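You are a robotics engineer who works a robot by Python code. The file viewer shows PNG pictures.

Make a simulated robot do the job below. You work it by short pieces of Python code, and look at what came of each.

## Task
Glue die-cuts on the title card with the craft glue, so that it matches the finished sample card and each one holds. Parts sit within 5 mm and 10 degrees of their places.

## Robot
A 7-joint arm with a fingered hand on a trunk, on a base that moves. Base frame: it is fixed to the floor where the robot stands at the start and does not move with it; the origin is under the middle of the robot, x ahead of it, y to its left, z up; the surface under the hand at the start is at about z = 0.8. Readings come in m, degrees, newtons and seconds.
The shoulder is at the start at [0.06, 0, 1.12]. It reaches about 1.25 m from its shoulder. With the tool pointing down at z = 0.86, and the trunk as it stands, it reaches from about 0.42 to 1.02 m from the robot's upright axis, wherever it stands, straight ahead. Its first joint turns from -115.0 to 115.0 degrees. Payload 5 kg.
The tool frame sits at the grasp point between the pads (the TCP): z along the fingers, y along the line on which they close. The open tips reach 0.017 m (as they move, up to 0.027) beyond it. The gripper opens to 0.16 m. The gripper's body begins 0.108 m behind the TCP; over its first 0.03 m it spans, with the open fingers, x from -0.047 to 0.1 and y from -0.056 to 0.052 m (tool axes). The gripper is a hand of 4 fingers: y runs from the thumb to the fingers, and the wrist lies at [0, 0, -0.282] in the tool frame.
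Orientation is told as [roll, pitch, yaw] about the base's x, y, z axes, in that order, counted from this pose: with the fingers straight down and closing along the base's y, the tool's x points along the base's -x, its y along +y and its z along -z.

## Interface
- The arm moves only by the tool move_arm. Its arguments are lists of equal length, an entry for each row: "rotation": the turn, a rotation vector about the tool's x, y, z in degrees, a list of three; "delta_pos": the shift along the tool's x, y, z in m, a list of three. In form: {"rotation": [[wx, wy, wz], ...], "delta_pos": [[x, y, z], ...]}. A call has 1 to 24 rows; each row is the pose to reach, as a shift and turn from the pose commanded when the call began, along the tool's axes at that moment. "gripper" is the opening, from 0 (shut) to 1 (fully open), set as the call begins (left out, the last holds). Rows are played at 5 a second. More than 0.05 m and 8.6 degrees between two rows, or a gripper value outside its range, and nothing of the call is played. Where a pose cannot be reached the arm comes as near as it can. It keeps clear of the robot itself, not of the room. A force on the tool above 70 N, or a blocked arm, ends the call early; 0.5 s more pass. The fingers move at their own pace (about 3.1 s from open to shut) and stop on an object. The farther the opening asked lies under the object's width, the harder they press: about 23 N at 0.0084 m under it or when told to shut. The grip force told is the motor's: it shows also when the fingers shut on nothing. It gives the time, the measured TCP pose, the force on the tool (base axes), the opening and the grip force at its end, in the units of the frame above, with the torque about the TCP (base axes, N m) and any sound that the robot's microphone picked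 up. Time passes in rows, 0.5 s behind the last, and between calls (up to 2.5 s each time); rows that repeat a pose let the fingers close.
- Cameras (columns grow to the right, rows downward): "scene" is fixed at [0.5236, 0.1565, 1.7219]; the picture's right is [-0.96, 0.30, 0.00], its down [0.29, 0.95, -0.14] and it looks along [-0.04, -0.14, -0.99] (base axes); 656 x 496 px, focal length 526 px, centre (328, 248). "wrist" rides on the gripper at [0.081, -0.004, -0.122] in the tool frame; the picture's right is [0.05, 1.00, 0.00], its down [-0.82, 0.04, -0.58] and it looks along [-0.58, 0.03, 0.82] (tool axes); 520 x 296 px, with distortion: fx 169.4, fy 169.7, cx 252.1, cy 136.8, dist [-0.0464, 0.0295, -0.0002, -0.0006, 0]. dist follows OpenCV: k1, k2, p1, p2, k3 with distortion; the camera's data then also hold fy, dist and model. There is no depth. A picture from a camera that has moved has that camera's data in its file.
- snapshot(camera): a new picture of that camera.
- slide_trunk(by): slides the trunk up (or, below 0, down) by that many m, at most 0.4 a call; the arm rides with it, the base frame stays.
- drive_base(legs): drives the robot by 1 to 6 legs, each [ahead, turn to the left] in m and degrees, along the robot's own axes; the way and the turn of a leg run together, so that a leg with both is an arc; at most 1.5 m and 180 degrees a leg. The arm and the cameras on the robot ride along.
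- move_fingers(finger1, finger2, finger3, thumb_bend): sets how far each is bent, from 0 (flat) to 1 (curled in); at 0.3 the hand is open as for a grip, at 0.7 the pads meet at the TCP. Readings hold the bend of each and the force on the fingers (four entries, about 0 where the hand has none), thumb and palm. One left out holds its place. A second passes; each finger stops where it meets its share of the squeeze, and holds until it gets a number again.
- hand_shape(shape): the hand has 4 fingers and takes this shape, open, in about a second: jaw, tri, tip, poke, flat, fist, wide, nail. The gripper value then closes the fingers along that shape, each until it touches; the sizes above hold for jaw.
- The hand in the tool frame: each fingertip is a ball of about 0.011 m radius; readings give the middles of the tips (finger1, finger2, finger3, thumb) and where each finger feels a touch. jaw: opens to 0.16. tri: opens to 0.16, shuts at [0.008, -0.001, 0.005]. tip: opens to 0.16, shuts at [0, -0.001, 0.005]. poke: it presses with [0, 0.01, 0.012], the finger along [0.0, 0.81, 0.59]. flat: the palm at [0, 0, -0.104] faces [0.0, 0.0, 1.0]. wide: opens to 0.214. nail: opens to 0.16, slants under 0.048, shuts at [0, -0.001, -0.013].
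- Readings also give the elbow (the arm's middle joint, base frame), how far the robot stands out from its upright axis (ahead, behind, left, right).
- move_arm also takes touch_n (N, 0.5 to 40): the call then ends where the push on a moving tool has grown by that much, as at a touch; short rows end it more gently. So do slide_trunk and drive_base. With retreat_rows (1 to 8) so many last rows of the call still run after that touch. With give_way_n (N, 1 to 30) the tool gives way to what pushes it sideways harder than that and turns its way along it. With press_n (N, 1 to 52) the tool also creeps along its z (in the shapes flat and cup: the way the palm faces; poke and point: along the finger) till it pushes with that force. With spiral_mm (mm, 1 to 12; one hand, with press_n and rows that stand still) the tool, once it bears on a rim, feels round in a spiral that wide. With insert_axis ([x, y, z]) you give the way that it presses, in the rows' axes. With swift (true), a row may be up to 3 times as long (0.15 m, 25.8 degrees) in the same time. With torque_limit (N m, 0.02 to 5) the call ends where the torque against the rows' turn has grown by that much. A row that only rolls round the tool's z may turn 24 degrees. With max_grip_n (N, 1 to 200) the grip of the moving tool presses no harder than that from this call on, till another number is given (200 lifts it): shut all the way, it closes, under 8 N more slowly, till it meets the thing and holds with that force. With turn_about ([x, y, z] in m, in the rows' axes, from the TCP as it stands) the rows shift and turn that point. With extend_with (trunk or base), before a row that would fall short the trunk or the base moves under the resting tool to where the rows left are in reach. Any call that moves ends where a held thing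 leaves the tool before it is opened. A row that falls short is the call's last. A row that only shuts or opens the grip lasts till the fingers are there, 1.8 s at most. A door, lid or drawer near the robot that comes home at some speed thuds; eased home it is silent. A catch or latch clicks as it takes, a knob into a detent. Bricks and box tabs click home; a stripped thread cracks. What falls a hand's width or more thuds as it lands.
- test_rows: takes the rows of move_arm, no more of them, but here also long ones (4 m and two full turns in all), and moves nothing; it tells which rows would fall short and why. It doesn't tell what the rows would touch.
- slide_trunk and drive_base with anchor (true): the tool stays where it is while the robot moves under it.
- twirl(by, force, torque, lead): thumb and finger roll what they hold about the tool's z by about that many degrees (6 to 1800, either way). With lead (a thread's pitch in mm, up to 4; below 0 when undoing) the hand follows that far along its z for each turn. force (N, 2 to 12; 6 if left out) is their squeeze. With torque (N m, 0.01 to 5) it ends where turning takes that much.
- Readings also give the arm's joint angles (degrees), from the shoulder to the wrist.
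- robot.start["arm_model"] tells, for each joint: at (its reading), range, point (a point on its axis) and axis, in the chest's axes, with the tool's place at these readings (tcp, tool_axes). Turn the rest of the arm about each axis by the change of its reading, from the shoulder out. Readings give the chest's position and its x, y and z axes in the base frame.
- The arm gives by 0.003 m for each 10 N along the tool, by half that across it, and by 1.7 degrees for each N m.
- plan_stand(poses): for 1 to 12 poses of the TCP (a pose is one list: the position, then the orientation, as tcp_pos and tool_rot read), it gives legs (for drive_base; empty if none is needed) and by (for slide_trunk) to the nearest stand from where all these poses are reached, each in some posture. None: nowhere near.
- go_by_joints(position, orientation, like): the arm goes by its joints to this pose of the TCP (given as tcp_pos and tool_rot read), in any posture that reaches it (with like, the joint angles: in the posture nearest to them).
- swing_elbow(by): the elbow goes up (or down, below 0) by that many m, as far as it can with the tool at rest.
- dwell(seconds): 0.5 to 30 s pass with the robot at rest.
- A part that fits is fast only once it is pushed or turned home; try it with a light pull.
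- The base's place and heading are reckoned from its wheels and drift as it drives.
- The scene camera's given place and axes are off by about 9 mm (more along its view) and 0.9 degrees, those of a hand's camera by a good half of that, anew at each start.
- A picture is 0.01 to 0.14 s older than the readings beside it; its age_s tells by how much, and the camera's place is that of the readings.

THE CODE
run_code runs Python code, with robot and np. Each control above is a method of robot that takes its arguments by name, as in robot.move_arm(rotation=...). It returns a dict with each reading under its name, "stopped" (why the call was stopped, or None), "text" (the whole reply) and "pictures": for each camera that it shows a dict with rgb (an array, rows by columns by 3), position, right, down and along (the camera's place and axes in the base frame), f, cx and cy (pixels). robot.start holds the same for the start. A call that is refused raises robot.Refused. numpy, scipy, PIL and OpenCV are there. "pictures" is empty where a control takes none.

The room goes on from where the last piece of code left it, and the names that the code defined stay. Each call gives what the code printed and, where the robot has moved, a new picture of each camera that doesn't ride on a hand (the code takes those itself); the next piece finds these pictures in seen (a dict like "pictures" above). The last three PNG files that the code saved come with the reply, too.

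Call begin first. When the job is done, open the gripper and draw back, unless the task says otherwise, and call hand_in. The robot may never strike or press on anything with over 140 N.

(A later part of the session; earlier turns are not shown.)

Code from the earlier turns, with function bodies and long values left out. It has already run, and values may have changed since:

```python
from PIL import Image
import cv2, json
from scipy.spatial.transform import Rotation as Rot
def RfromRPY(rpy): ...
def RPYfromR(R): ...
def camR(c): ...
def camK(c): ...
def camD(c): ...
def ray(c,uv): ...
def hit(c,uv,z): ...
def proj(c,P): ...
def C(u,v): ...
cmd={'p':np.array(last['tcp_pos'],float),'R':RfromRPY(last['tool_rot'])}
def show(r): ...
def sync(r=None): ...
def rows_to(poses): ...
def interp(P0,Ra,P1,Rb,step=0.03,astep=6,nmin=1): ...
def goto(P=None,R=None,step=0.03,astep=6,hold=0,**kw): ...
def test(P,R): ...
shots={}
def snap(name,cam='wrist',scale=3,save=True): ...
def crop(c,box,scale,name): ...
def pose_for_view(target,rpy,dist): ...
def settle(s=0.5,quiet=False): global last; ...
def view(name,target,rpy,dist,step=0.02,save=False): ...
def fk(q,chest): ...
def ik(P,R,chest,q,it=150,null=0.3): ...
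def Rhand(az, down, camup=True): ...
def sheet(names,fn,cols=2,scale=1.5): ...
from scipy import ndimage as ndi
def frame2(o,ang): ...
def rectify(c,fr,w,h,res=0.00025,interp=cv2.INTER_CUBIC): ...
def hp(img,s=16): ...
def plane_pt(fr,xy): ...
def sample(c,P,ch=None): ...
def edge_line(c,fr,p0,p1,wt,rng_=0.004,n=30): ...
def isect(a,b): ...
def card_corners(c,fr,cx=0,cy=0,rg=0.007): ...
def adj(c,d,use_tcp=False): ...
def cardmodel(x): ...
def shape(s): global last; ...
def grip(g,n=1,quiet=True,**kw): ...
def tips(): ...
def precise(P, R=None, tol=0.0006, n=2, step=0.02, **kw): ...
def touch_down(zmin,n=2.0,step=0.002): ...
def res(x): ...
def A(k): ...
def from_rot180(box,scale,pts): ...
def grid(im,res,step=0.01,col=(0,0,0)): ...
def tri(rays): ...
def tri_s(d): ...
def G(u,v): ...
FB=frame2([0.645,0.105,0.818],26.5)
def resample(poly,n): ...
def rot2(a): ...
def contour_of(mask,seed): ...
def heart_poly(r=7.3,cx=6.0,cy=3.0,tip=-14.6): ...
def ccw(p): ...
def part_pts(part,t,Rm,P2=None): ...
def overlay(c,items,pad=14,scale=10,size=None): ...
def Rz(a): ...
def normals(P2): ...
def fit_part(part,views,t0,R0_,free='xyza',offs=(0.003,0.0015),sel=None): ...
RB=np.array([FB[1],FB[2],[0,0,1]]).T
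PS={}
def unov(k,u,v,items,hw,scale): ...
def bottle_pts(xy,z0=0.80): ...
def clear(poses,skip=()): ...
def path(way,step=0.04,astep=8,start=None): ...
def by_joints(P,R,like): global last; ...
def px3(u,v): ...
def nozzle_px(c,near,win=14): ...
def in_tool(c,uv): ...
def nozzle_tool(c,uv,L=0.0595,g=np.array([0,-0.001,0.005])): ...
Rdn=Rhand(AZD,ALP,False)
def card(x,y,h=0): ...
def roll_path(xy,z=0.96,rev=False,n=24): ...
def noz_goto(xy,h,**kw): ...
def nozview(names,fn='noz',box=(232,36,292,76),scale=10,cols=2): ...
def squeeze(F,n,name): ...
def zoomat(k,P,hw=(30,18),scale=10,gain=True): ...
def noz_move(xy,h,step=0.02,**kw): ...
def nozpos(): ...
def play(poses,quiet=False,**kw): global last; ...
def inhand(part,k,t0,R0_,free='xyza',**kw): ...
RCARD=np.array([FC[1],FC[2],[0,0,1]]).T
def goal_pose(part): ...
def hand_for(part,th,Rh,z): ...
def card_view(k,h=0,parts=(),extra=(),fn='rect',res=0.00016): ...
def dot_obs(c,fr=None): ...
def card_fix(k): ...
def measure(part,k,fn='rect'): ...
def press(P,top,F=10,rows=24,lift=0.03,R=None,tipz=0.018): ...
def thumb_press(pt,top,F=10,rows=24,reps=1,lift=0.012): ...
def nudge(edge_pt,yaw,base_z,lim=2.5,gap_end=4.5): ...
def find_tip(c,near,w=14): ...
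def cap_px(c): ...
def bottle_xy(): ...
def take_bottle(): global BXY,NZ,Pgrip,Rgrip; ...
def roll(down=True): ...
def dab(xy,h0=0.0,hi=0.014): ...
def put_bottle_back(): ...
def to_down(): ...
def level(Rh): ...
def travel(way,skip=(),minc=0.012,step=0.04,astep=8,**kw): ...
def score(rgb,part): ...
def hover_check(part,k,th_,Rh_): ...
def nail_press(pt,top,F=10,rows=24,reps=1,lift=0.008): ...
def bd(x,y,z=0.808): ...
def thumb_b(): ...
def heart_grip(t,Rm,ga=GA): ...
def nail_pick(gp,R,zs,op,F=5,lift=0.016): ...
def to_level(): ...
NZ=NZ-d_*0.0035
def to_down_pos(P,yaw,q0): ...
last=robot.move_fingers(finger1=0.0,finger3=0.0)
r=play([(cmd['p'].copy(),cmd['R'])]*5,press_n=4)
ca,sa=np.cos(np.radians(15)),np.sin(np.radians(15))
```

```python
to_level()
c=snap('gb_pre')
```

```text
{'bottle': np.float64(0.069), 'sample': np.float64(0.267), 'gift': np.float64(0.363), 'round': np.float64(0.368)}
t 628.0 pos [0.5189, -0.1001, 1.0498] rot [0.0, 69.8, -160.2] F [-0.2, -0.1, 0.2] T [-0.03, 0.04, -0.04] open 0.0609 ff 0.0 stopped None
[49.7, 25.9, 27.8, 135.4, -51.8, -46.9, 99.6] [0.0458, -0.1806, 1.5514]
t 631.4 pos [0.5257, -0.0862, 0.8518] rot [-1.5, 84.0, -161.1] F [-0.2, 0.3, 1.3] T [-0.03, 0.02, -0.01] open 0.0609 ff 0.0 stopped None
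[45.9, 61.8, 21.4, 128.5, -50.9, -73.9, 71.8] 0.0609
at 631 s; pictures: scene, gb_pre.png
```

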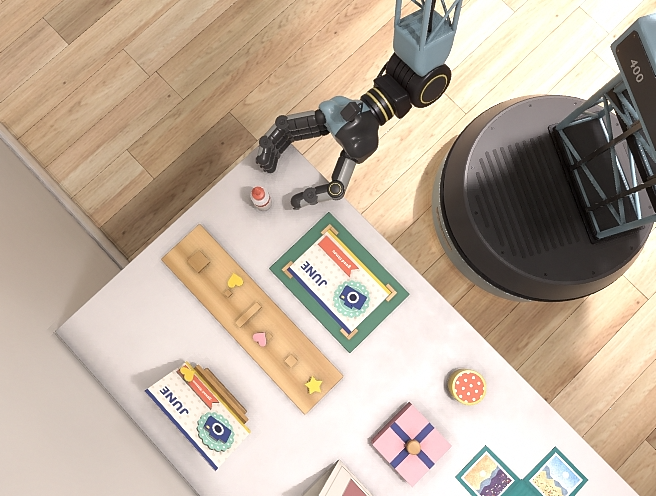

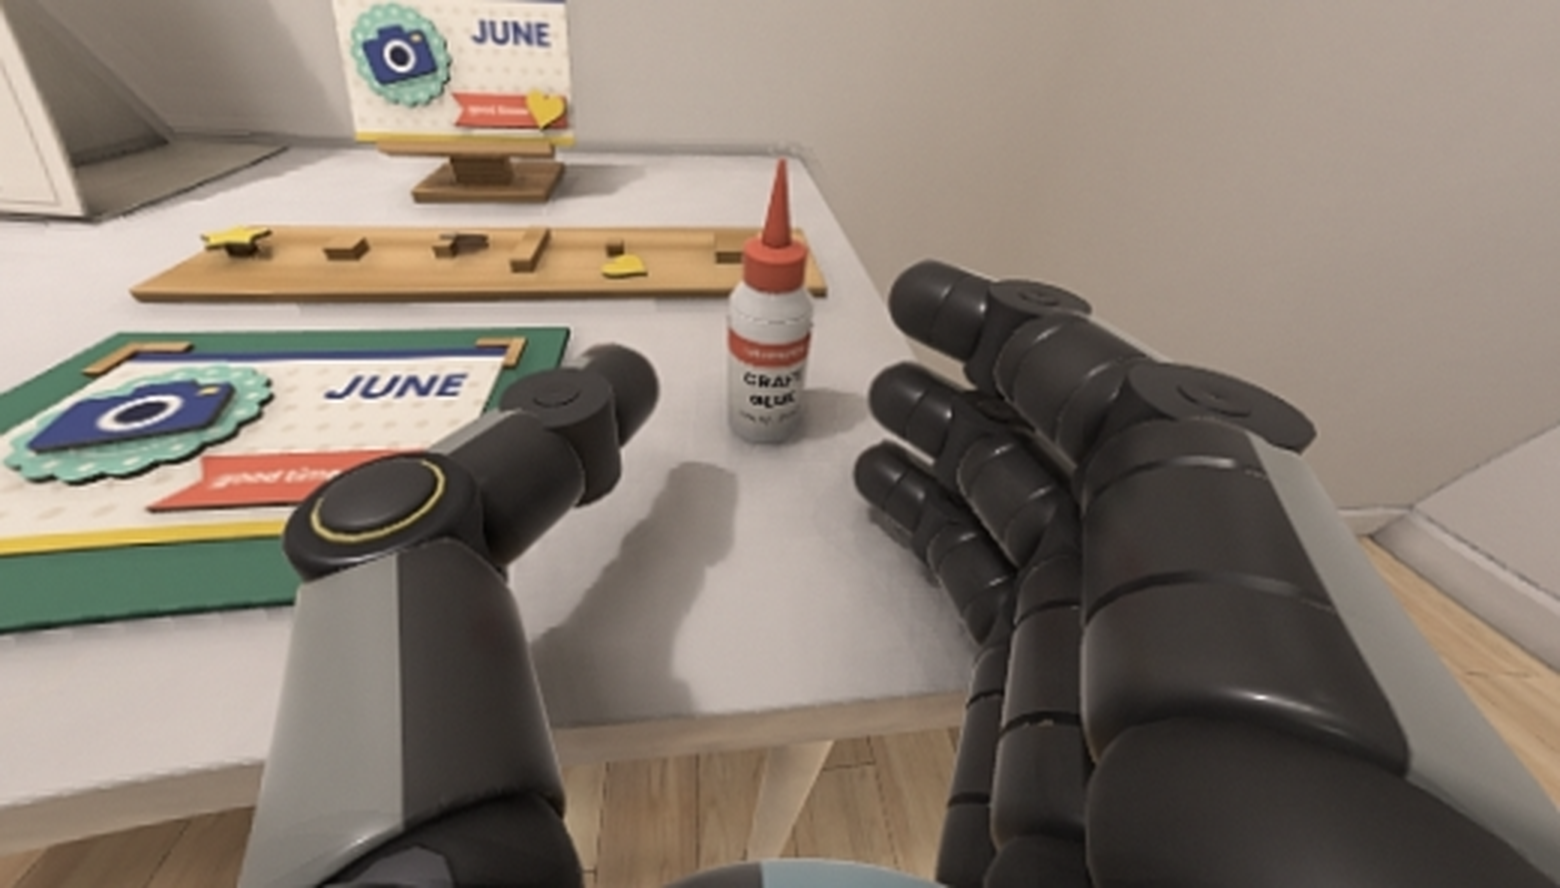

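```python
take_bottle(); roll(True)
travel([(card(0.0578,-0.0275,0.022)-Rdn@NZ,Rdn)],skip=('bottle',),step=0.03,minc=0.005)
c=snap('hz0')
print(nozpos(),last['finger forces'],last['opening'])
tip=find_tip(c,(259,59)); print(tip)
NZ=nozzle_tool(c,tip); print(NZ)
```

```text
scene [ 0.5732 -0.0722] wrist [ 0.5728 -0.0711  0.9039]
t 633.4 pos [0.5685, -0.074, 0.846] rot [-2.1, 83.9, -162.2] F [-0.2, -0.4, -0.1] T [0.0, -0.01, -0.03] open 0.0609 ff 0.1 stopped None
0.0252 [1.1, 1.6, 1.2, 0.0, 4.0, 0.0] [[0.0299, 0.0088, 0.004], [0.0001, 0.0131, 0.0063], [-0.0296, 0.0142, 0.0071], [-0.0001, -0.0162, 0.0042]]
nozzle [257.7802  60.4375] [ 0.0586 -0.0012 -0.0012]
[26.4, 32.7, 31.2, 132.8, -0.9, -42.4, 72.1]
every row is in reach
642.8 [-19.6, 30.4, -21.0, 132.6, -17.3, -46.1, -72.5] [0.8, 1.8, 1.2, 0.1, 4.0, 0.1]
t 644.1 pos [0.5151, 0.0379, 0.8816] rot [0.2, -62.1, 9.6] F [0.7, 0.0, -1.3] T [0.01, 0.0, -0.01] open 0.0252 ff 3.6 stopped None
[ 0.0593 -0.0296  0.0244] [0.8, 1.8, 1.3, 0.1, 3.8, 0.0] 0.0252
[255.7843  56.5625]
[ 0.0609 -0.0026 -0.0012]
at 644 s; pictures: scene, hz0.png
```

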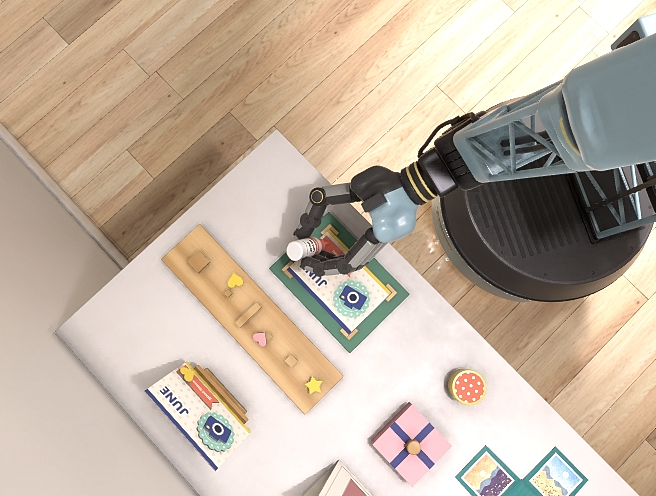

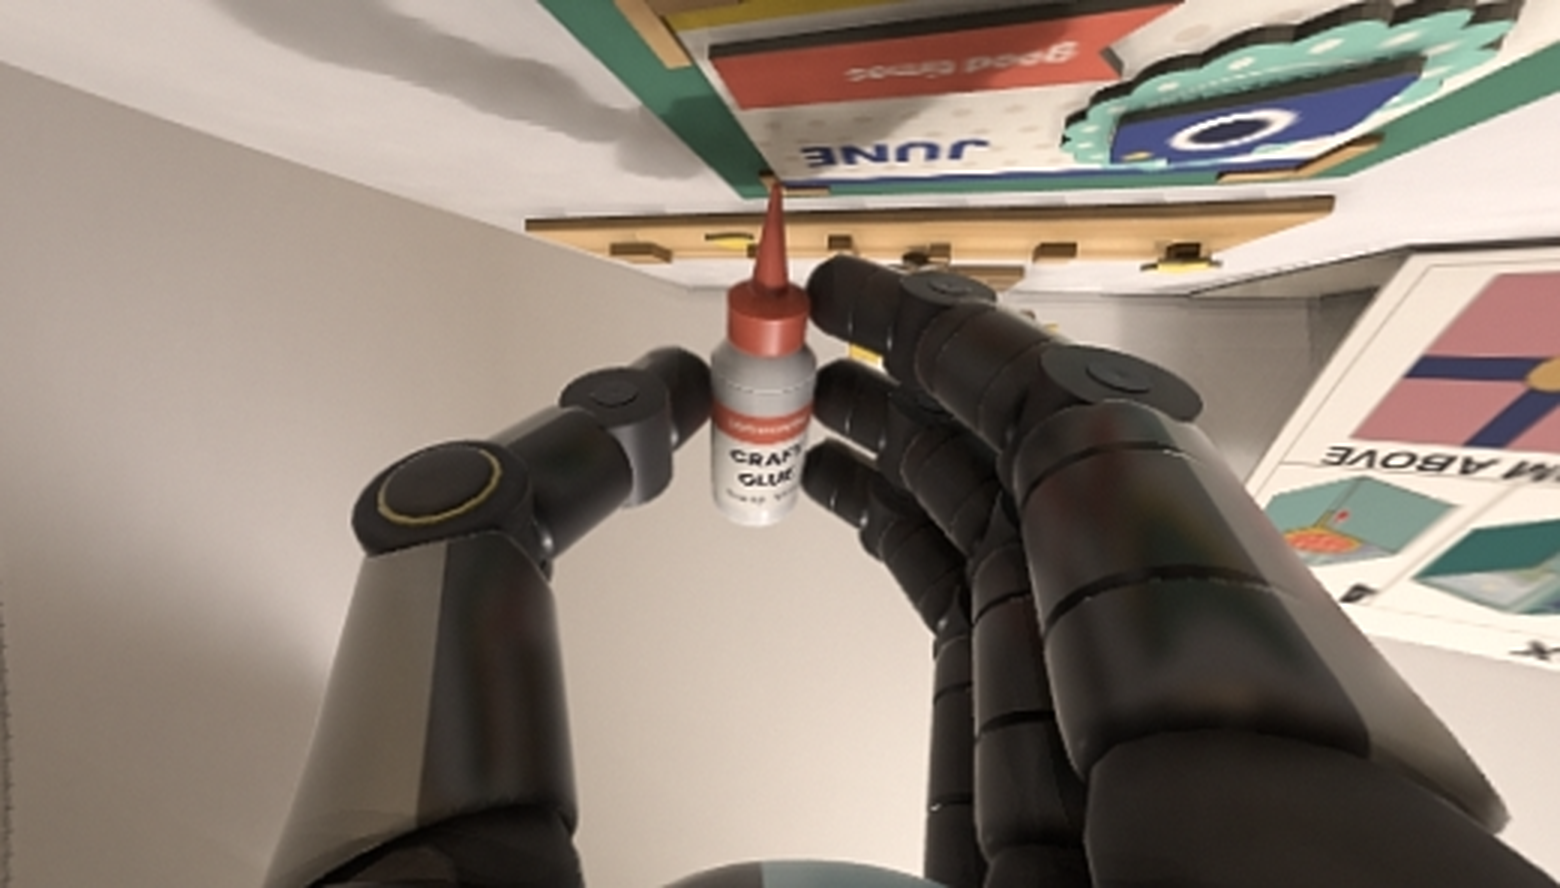

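```python
NZ=nozzle_tool(c,np.array([258.5,60.3]))
sync(); noz_move((0.0578,-0.0275),0.016,step=0.006)
c=snap('hz1',save=False)
tip=find_tip(c,(259,60),w=8); print(tip)
NZ=nozzle_tool(c,tip); print(NZ,nozpos())
im=Image.fromarray(c['rgb'][10:180,200:330]).resize((130*6,170*6),Image.BICUBIC); im.save('noz.png')
print([k for k in shots.keys()][-60:])
```

```text
[258.4226  60.4375]
[ 0.0587 -0.0007 -0.0012] [ 0.0563 -0.0272  0.0153]
['dq1', 'dq2', 'dq3', 'press', 'dq4', 'ht0', 'ht1', 'dq5', 'g9', 's1', 's_', 'g_', 'd1', 'f8', 'bp0', 'bp1', 'bp2', 'bp3', 'bp4', 'bp5', 'bp6', 'bq0', 'br0', 'np0', 'np1', 'br1', 'br2', 'br3', 'br4', 'br5', 'br6', 'cp0', 'cp1', 'cp2', 'cp3', 'cs0', 'h5', 'h6', 'h7', 'hp0', 'hp1', 'hp2', 'hp3', 'h8', 'h9', 'hq0', 'hq1', 'hq2', 'hq3', 'd2', 'f9', 'cs1', 'cs2', 'cam_h1', 'cam_d', 'cam_m1', 'cam_m2', 'gb_pre', 'hz0', 'hz1']
at 645 s; pictures: scene, noz.png
```

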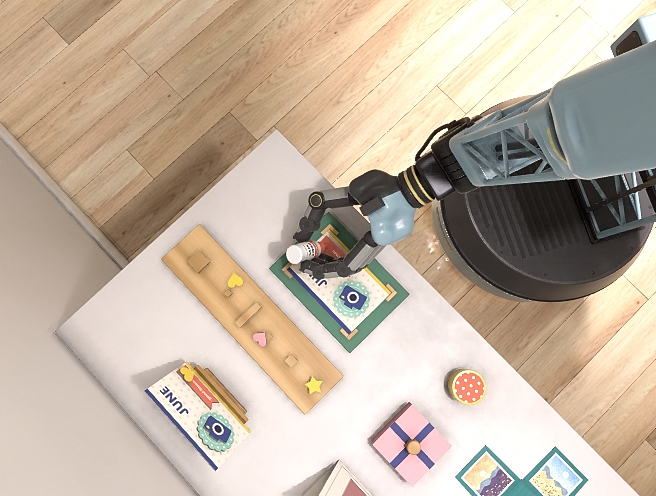

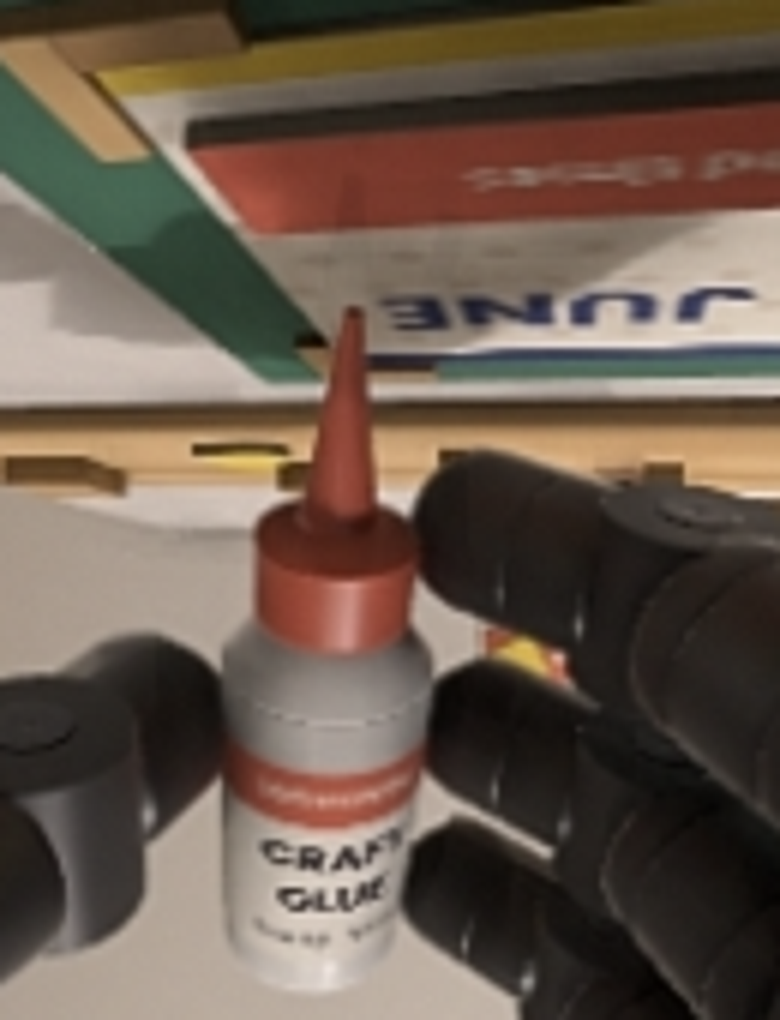

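```python
ims=[]
for k in ['d1','d2','dab','hz1']:
    cc=shots[k]
    ims.append(np.array(Image.fromarray(cc['rgb'][30:185,228:292]).resize((64*6,155*6),Image.BICUBIC)))
Image.fromarray(np.hstack(ims)).save('noz.png')
o_,d_=in_tool(c,tip); print(o_,d_, RCARD.T@Rdn@d_)
```

```text
[ 0.0806 -0.0053 -0.1182] [-0.1841  0.0384  0.9822] [ 0.2337  0.9253 -0.2986]
at 645 s; pictures: noz.png
```

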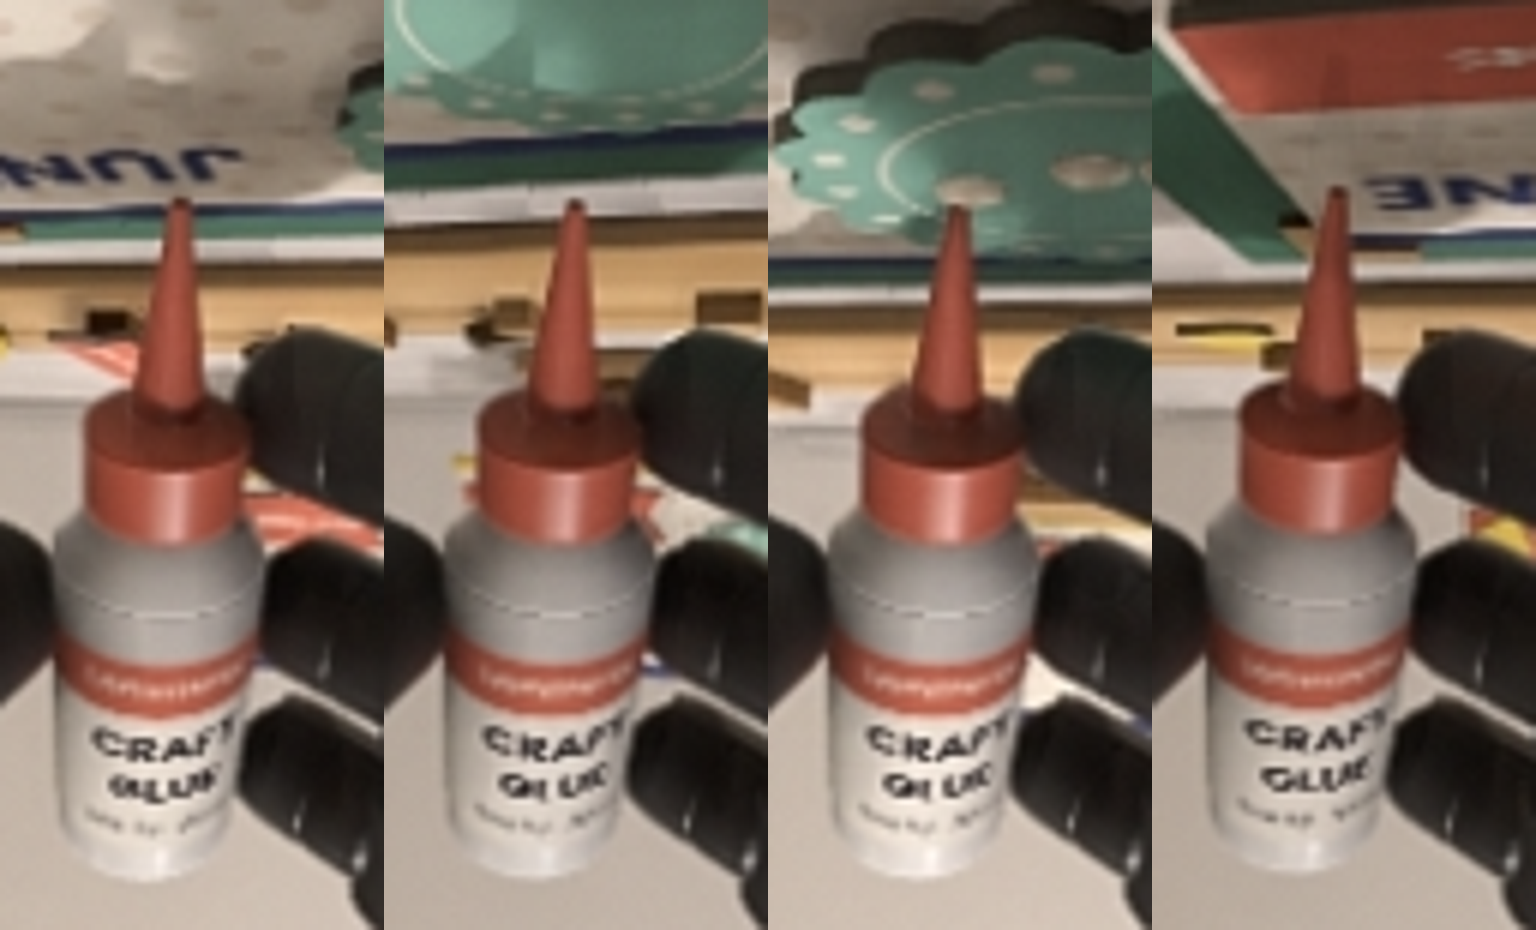

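```python
NZ=NZ-d_*0.0035
sync()
im=dab((0.0548,-0.0270),0.003,hi=0.016)
c=snap('hz2',save=False)
Image.fromarray(np.vstack([im,zoomat('hz2',card(0.0548,-0.027,0.003),hw=(40,22),scale=8)])).save('noz.png')
c2=A('hz2'); card_view(c2,0.003,['banner','heart'],[]) 
print(last['t'])
```

```text
dab 646.4 [ 53.3 -24.4   5.3] [0.1, 0.8, -0.2]
647.1
at 647 s; pictures: scene, noz.png, rect.png
```

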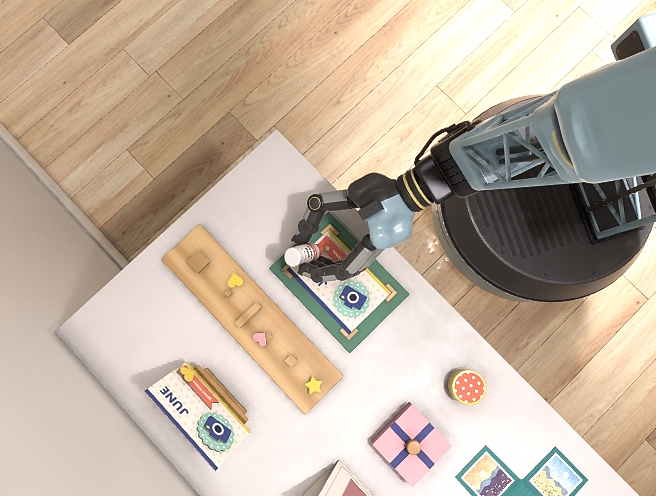

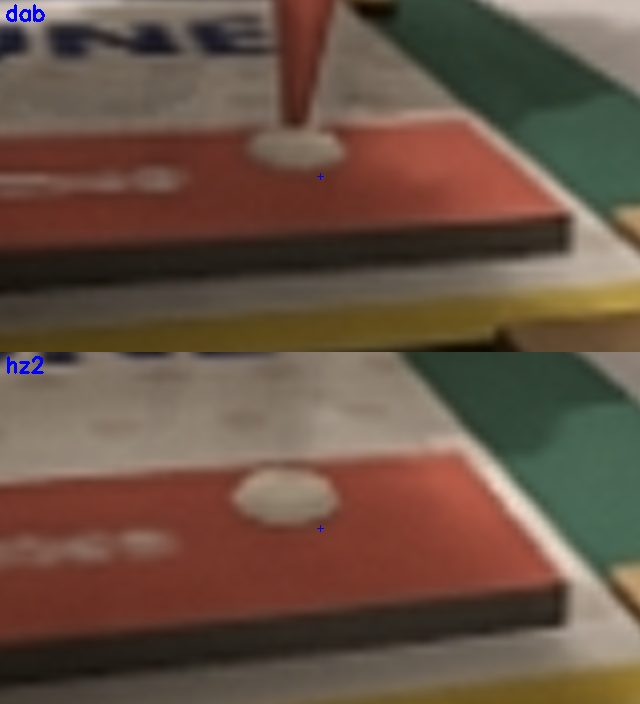

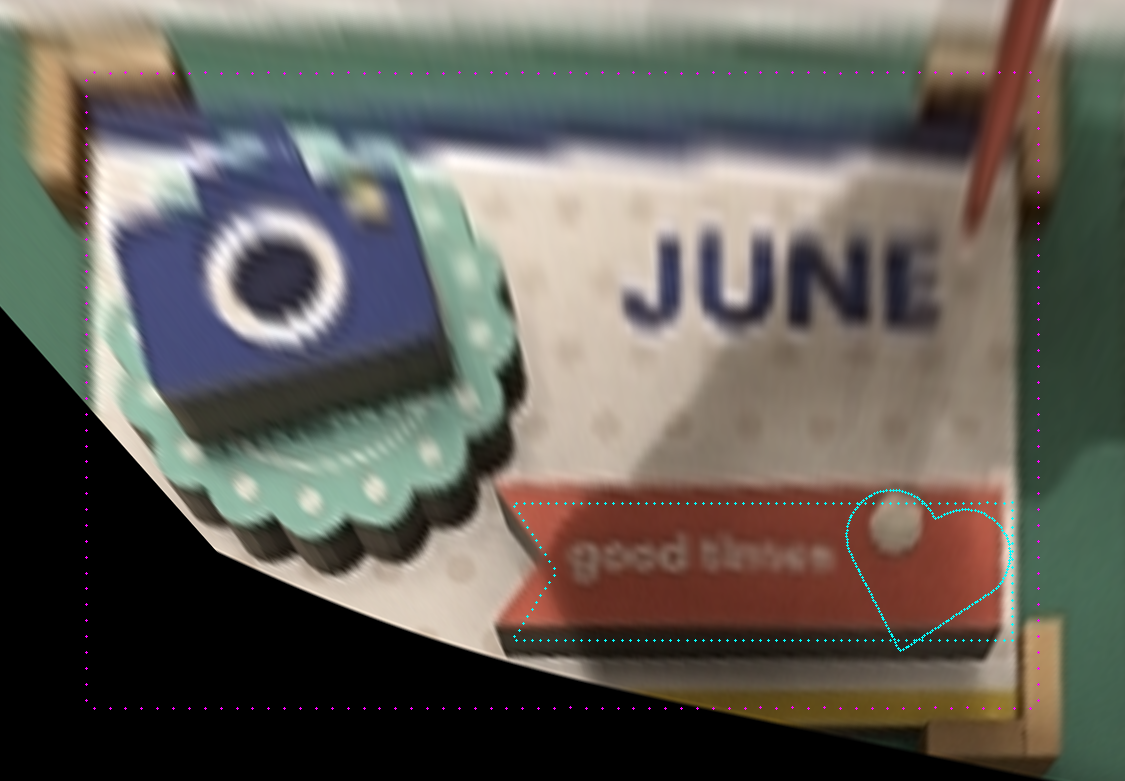

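```python
xy2=(0.0597,-0.0290)
sync(); noz_move(xy2,0.0115,step=0.008,hold=1); print(nozpos())
sync(); noz_move(xy2,0.0052,step=0.004); print(nozpos())
if nozpos()[2]-0.003>0.0032:
    sync(); goto(cmd['p']-[0,0,nozpos()[2]-0.005],quiet=True); print(nozpos())
snap('dab',save=False); tglue=last['t']
goto(cmd['p']+[0,0,0.014],step=0.02,quiet=True)
c=snap('hz3',save=False)
Image.fromarray(np.vstack([zoomat(k,card(*xy2,0.003),hw=(40,22),scale=8) for k in ('dab','hz3')])).save('noz.png')
card_view(A('hz3'),0.003,['banner','heart'],[]) 
```

```text
[ 0.0623 -0.0284  0.0123]
[ 0.0591 -0.029   0.005 ]
at 649 s; pictures: scene, noz.png, rect.png
```

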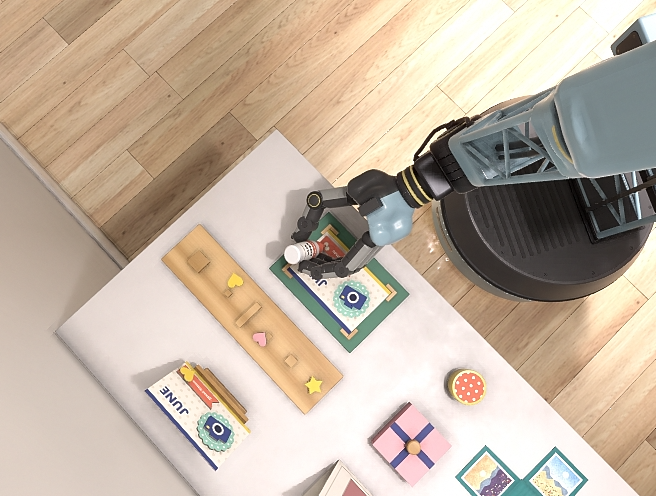

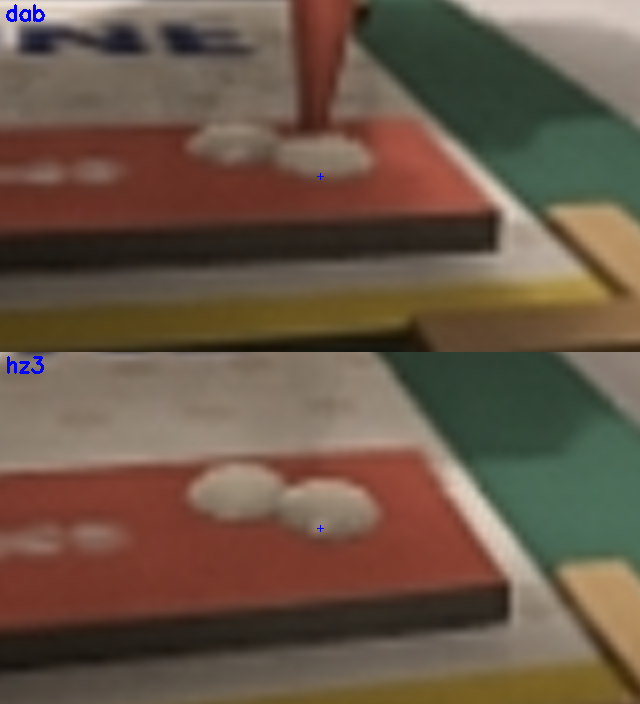

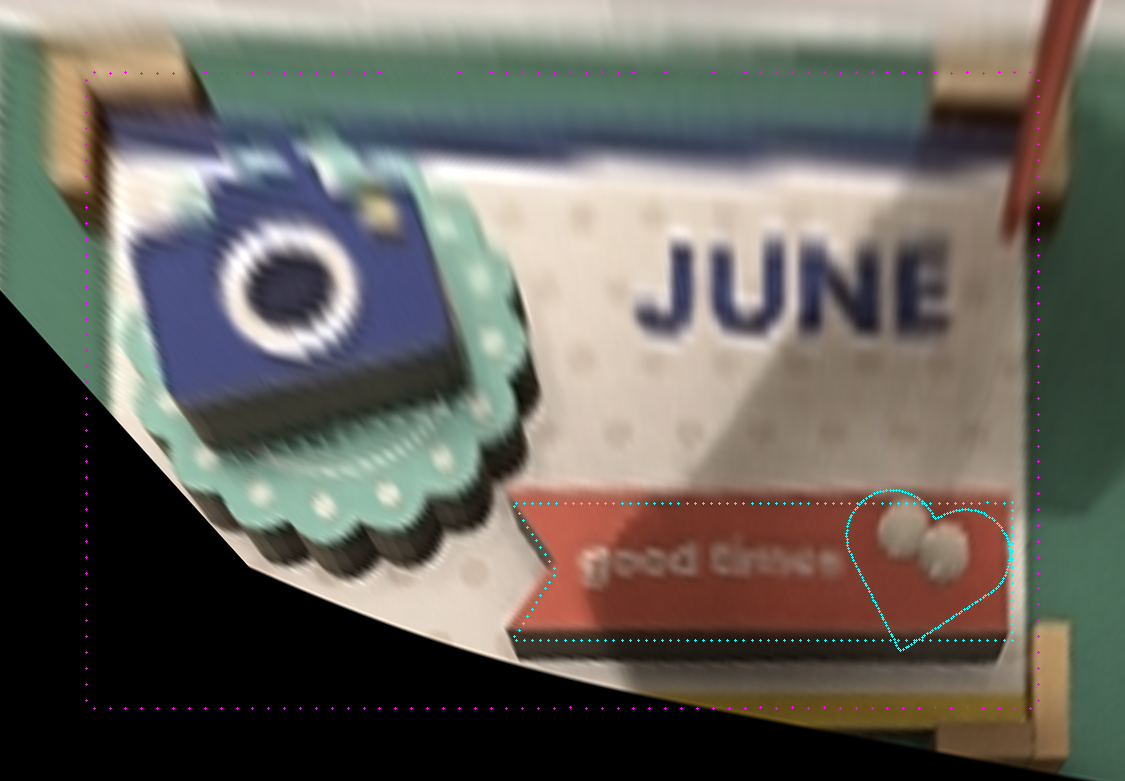

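```python
put_bottle_back()
travel([([0.54,-0.02,1.11],Rhand(10,28))],quiet=True)
t_h,R_h=PS['heart'][:2]
Pg_,Rg_,yw,wd=heart_grip(t_h,R_h,-41)
print(Pg_,yw,wd)
to_down_pos([Pg_[0],Pg_[1],1.10],yw,np.array([-12,52,-13,80,13,49,41.]))
print(last['t'])
```

```text
[-20.2, 30.6, -21.3, 132.2, -17.6, -45.5, -72.4]
every row is in reach
654.0 [25.8, 32.7, 31.0, 132.3, -0.7, -41.4, 71.6] [0.8, 1.8, 1.3, 0.0, 3.9, 0.0]
t 655.6 pos [0.5726, -0.0724, 0.8583] rot [1.4, 83.9, -158.2] F [0.3, 0.1, -0.2] T [0.01, 0.01, 0.0] open 0.0253 ff 4.0 stopped None
t 657.2 pos [0.5669, -0.0729, 0.8456] rot [0.4, 83.8, -159.5] F [-0.3, 0.1, -0.6] T [-0.01, -0.04, 0.01] open 0.0253 ff 4.5 stopped stopped in row 6: the force on the tool changed by as much as was asked; the commanded pose now lies on the row's line, as far along as the tool got
[0.9, 1.7, 0.9, 0.1, 3.7, 0.0]
bottle [ 0.5721 -0.0694]
[0.6575 0.0475 0.811 ] -136.95214605677162 0.023619644009306152
[-13.  39. -16.  71.  10.  72.  44.] 2.9082014287535874e-16 {'bottle': np.float64(0.106), 'sample': np.float64(0.206), 'gift': np.float64(0.336), 'round': np.float64(0.349)}
t 669.0 pos [0.6572, 0.0484, 1.1006] rot [0.1, 0.1, -137.2] F [-0.5, -1.0, -0.9] T [-0.01, -0.03, -0.02] open 0.0596 ff 0.0 stopped None
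[-12.4, 38.5, -14.9, 70.6, 9.7, 72.0, 44.5] [0.2092, 0.063, 1.4825]
669.0
at 669 s; pictures: scene
```

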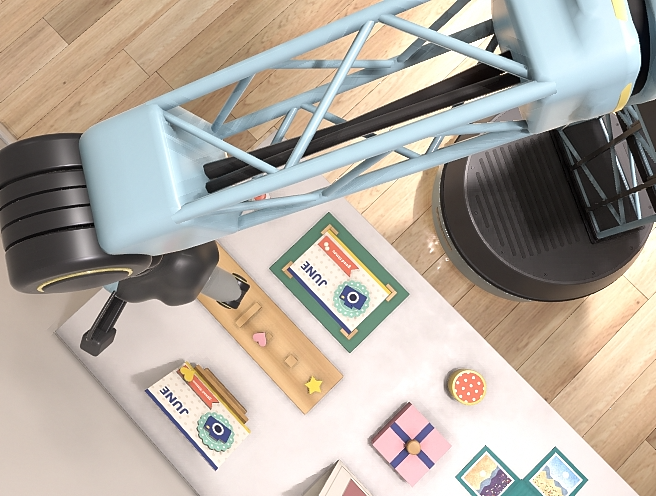

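```python
shape('nail'); sync()
travel([([Pg_[0],Pg_[1],0.90],Rg_),([Pg_[0],Pg_[1],0.842],Rg_)],gripper=0.025/0.16,step=0.03,quiet=True)
sync(); goto([Pg_[0],Pg_[1],0.836],Rg_,hold=1)
print(last['fingertips'])
for ft in last['fingertips']:
    w=np.array(Pg_)*[1,1,0]+[0,0,0.808]+Rg_@np.array(ft); print(w, (RB.T@(w-FB[0])*1000).round(1))
c=A(snap('hk0'))
t_h2,R_h2,q=fit_part('heart',[c],t_h,R_h,'xya'); print((t_h2-t_h)*1000,np.degrees(Rot.from_matrix(R_h.T@R_h2).as_rotvec()),q)
Pg_,Rg_,yw,wd=heart_grip(t_h2,R_h2,-41)
Image.fromarray(overlay(c,[part_pts('heart',t_h2,R_h2)],scale=8)).save('ov.png')
```

```text
t 673.5 pos [0.6593, 0.0469, 0.8359] rot [0.0, 0.0, -137.1] F [-0.3, -0.2, 0.1] T [0.0, -0.04, 0.02] open 0.0253 ff 0.1 stopped None
[[0.0295, 0.1247, -0.0143], [-0.0002, 0.0216, -0.0119], [-0.0304, 0.122, -0.0129], [0.0003, -0.0261, -0.014]]
[ 0.7642 -0.0235  0.8223] [168.1  49.4   4.3]
[0.6721 0.0316 0.8199] [77.8 -8.5  1.9]
[ 0.7186 -0.0624  0.8209] [182.6  -8.8   2.9]
[0.6399 0.0668 0.822 ] [ 31.9 -21.6   4. ]
[ 0.1957 -0.6846  0.    ] [0.     0.     1.9939] 0.47826350079520796
at 674 s; pictures: scene, hk0.png, ov.png
```

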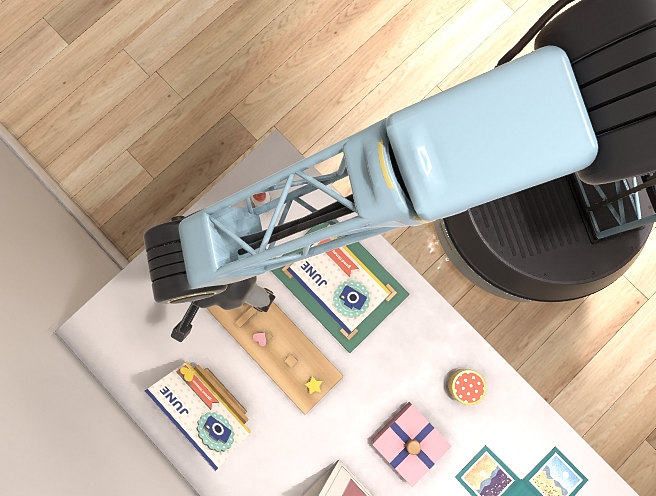

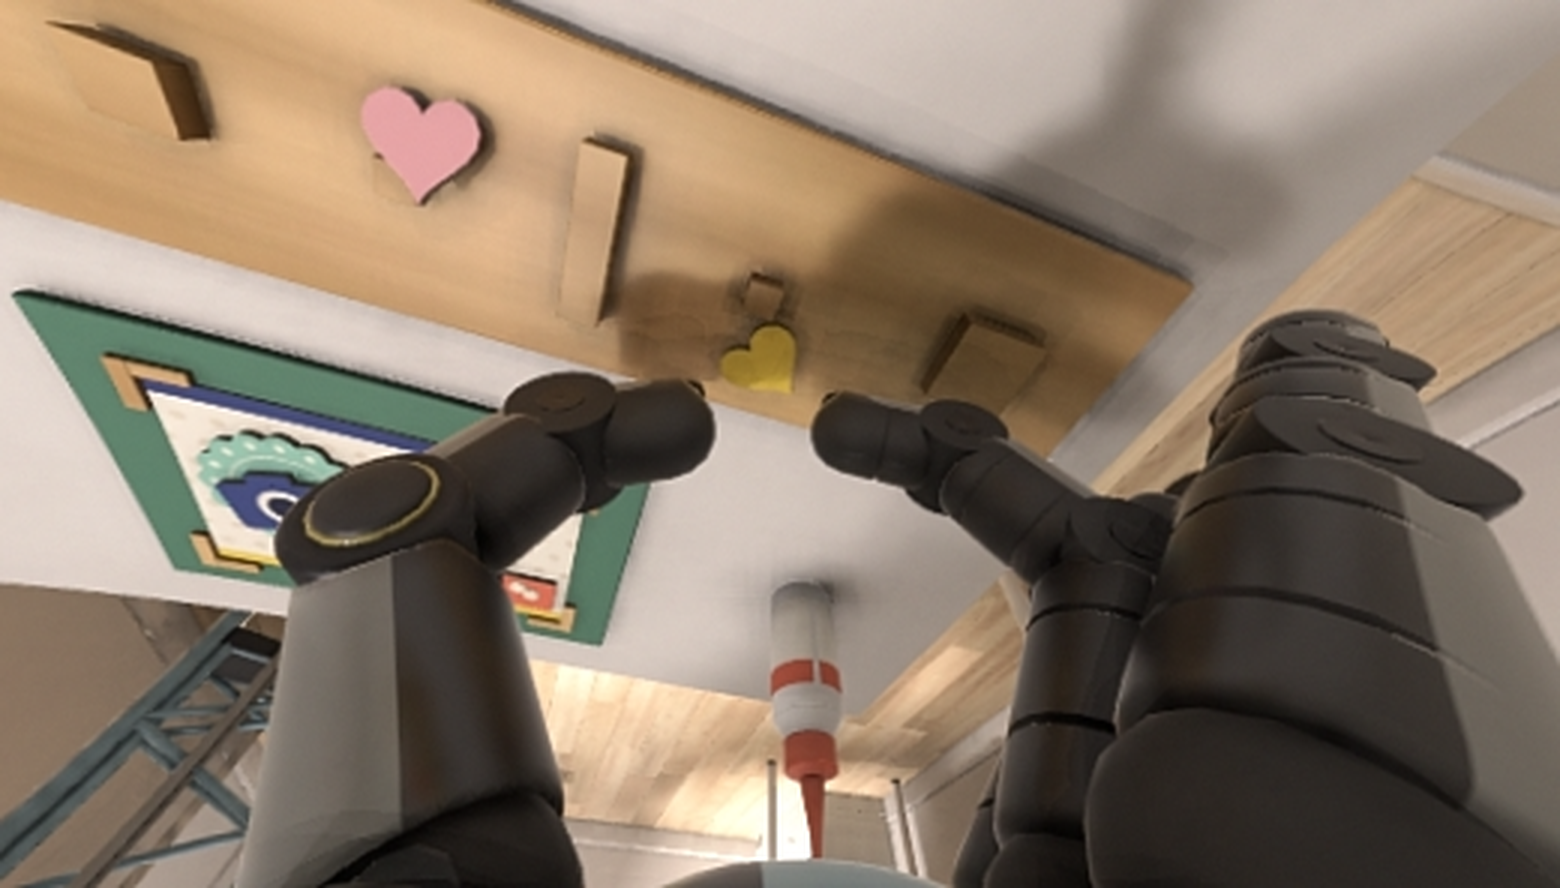

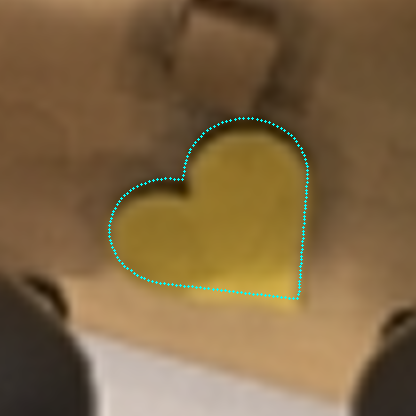

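```python
grip(0.012/0.16,2); print(last['t'],last['opening'],last['fingertips'])
grip(0.027/0.16,2); print(last['t'],last['opening'],last['fingertips'])
# refit on the yellow face only
cc=A('hk0'); a=cc['rgb'].astype(float); 
uv=proj(cc,t_h2)[0]; u0,v0=int(uv[0]),int(uv[1])
sub=cv2.resize(a[v0-25:v0+25,u0-25:u0+25],None,fx=8,fy=8,interpolation=cv2.INTER_CUBIC)
yl=(sub[...,1]-sub[...,2])/(sub[...,0]+10)
lab,n=ndi.label(yl>0.40); m=lab==lab[200,200]
vs,us=np.nonzero(m); pts=np.c_[u0-25+(us+.5)/8-.5,v0-25+(vs+.5)/8-.5][::7]
X=np.array([hit(cc,p,0.811) for p in pts]); w=np.linalg.norm(X-cc['position'],axis=1)
wgt=((X-cc['position'])@cc['along'])**3
ctr=(X*wgt[:,None]).sum(0)/wgt.sum(); print(ctr,t_h2,(ctr-t_h2)*1000, Rg_.T@(ctr-t_h2)*1000)
Image.fromarray((m*255).astype(np.uint8)).save('ov.png')
```

```text
675.2 0.0114 [[0.0295, 0.1247, -0.0143], [0.001, 0.0161, -0.0122], [-0.03, 0.1184, -0.0088], [-0.0004, -0.0189, -0.0144]]
676.5 0.0258 [[0.0295, 0.1253, -0.0138], [-0.0001, 0.0233, -0.0105], [-0.0296, 0.1207, -0.0124], [-0.0003, -0.0271, -0.0138]]
[0.6589 0.0475 0.811 ] [0.6593 0.0476 0.811 ] [-0.3792 -0.1285 -0.    ] [-0.3589 -0.1775  0.    ]
at 676 s; pictures: scene, ov.png
```

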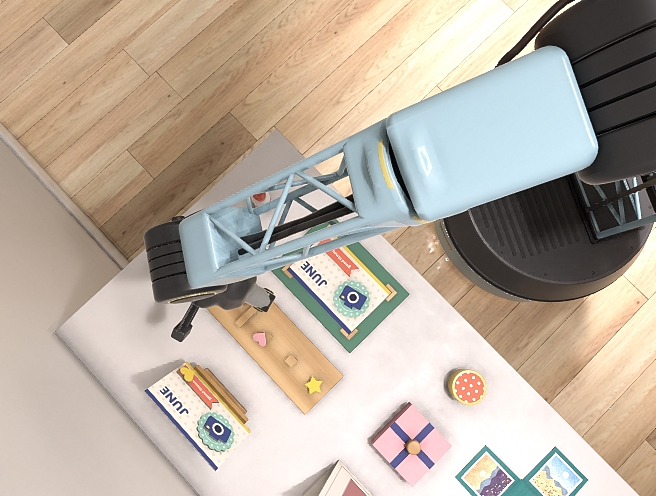

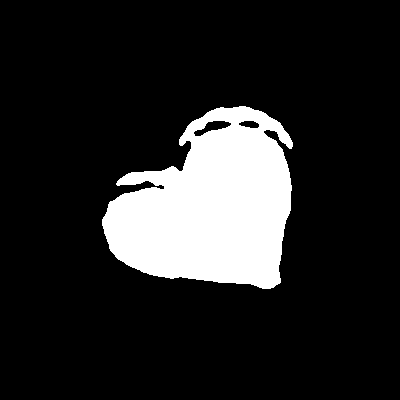

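```python
gp=Pg_-Rg_[:,0]*0.0007; R=Rg_; zs=0.808
sync(); goto([gp[0],gp[1],zs+0.012],R,quiet=True,step=0.012)
sync(); goto([gp[0],gp[1],zs+0.004],R,quiet=True)
e=np.array(last['tcp_pos'])[:2]-gp[:2]; print(e*1000)
if np.abs(e).max()>0.0012: sync(); goto([gp[0],gp[1],zs+0.004],R,quiet=True); print((np.array(last['tcp_pos'])[:2]-gp[:2])*1000)
play([(cmd['p'].copy(),R)]*5,press_n=3); print(last.get('touch'),last['finger forces'])
c=A(snap('np0'))
Image.fromarray(overlay(c,[part_pts('heart',t_h2,R_h2)],scale=8)).save('ov.png')
```

```text
[-1.648  1.197]
[-0.548 -0.203]
t 679.9 pos [0.6576, 0.046, 0.8076] rot [0.0, -0.3, -135.2] F [1.4, -0.1, 2.3] T [-0.01, 0.0, -0.01] open 0.0265 ff 0.0 stopped None
[None, [0.0017, 0.0181, -0.0008], None, None] [0.0, 1.3, 0.1, 0.0, 0.0, 0.0]
at 680 s; pictures: scene, np0.png, ov.png
```

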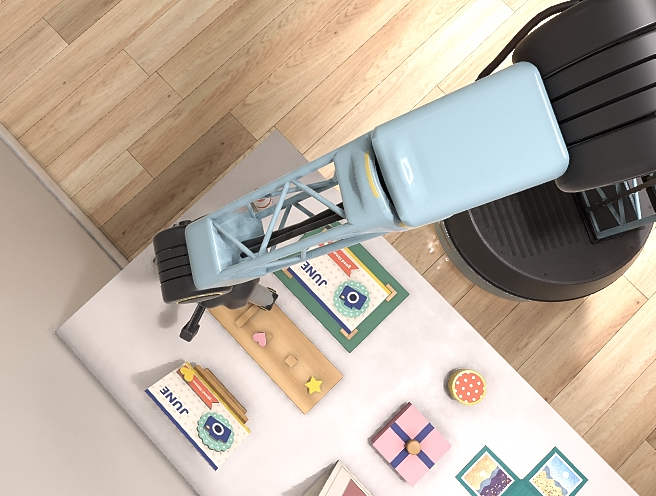

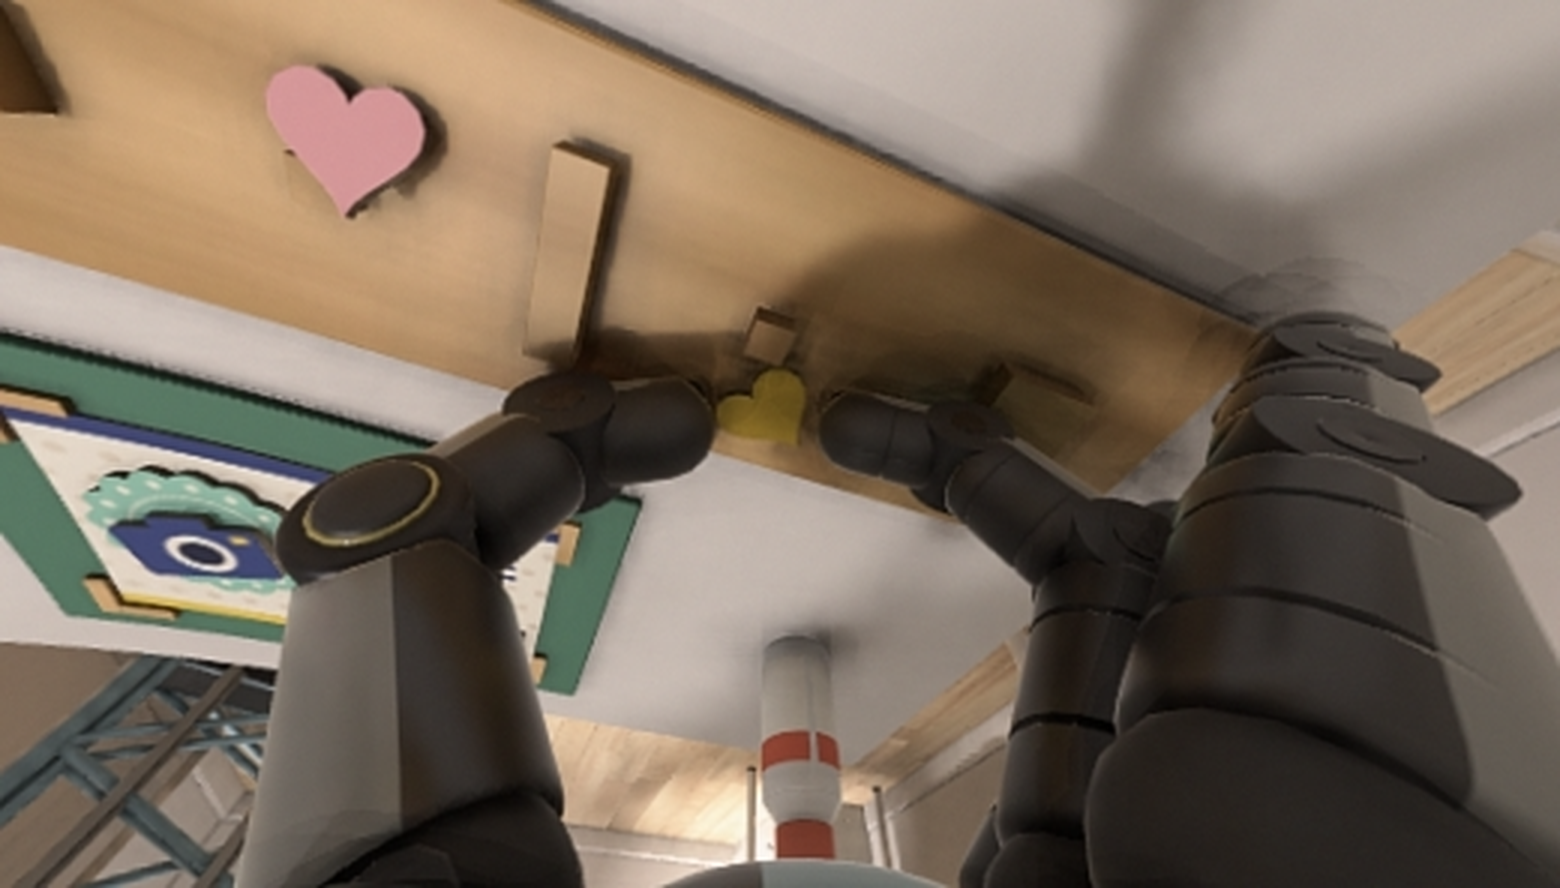

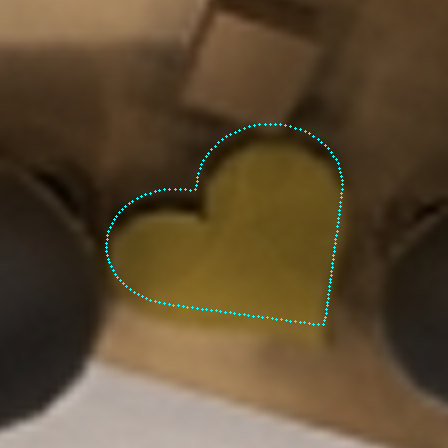

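```python
play([(cmd['p'].copy(),R)]*1,press_n=3,quiet=True)
grip(0.009/0.16,6,quiet=False,max_grip_n=5,press_n=3); print(last['fingertips'],last.get('touch'),last['finger forces'])
snap('np1',save=False)
goto(cmd['p']+[0,0,0.016],step=0.008); print(last['fingertips'],last.get('touch'),last['finger forces'])
c=A(snap('hk1'))
t0=Rg_.T@(t_h2-gp); t0[2]=-0.0032; t0[0]-=0.001
Rh0=level(Rg_.T@R_h2)
th_,Rh_,q=inhand('heart','hk1',t0,Rh0,'xya',offs=(0.003,0.002)); print(t0,th_,q)
print(hand_for('heart',th_,Rh_,0.817))
```

```text
t 682.3 pos [0.6579, 0.0437, 0.8076] rot [0.7, 0.2, -134.9] F [2.5, -2.7, 4.4] T [-0.36, -0.39, 0.02] open 0.0164 ff 5.0 stopped None
[[0.03, 0.117, -0.0086], [-0.0001, 0.0179, -0.013], [-0.0302, 0.1152, -0.007], [0.0, -0.0218, -0.0137]] [[0.0303, 0.1159, 0.0014], [0.0026, 0.0103, -0.0025], [-0.0291, 0.1113, -0.0002], [-0.0021, -0.0129, -0.0015]] [3.0, 3.8, 2.8, 0.0, 3.6, 0.1]
t 683.6 pos [0.6588, 0.0453, 0.8208] rot [-0.2, 0.0, -134.9] F [0.1, 0.2, 1.1] T [0.03, -0.02, 0.0] open 0.0164 ff 5.2 stopped None
[[0.0299, 0.1056, 0.0001], [-0.0001, 0.0179, -0.013], [-0.0303, 0.1015, 0.0018], [0.0, -0.0218, -0.0137]] [None, [0.0033, 0.0114, -0.0024], None, [-0.0018, -0.0126, -0.0017]] [0.1, 3.7, 0.1, 0.1, 3.7, 0.0]
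[ 0.0014  0.0005 -0.0032] [ 0.      0.0011 -0.0032] 0.5090033933942906
(array([0.4886, 0.0352, 0.817 ]), array([[ 0.9121, -0.4099,  0.    ],
       [-0.4099, -0.9121,  0.    ],
       [ 0.    ,  0.    , -1.    ]]), np.float64(155.7999999999809))
at 684 s; pictures: scene, hk1.png, ov.png
```

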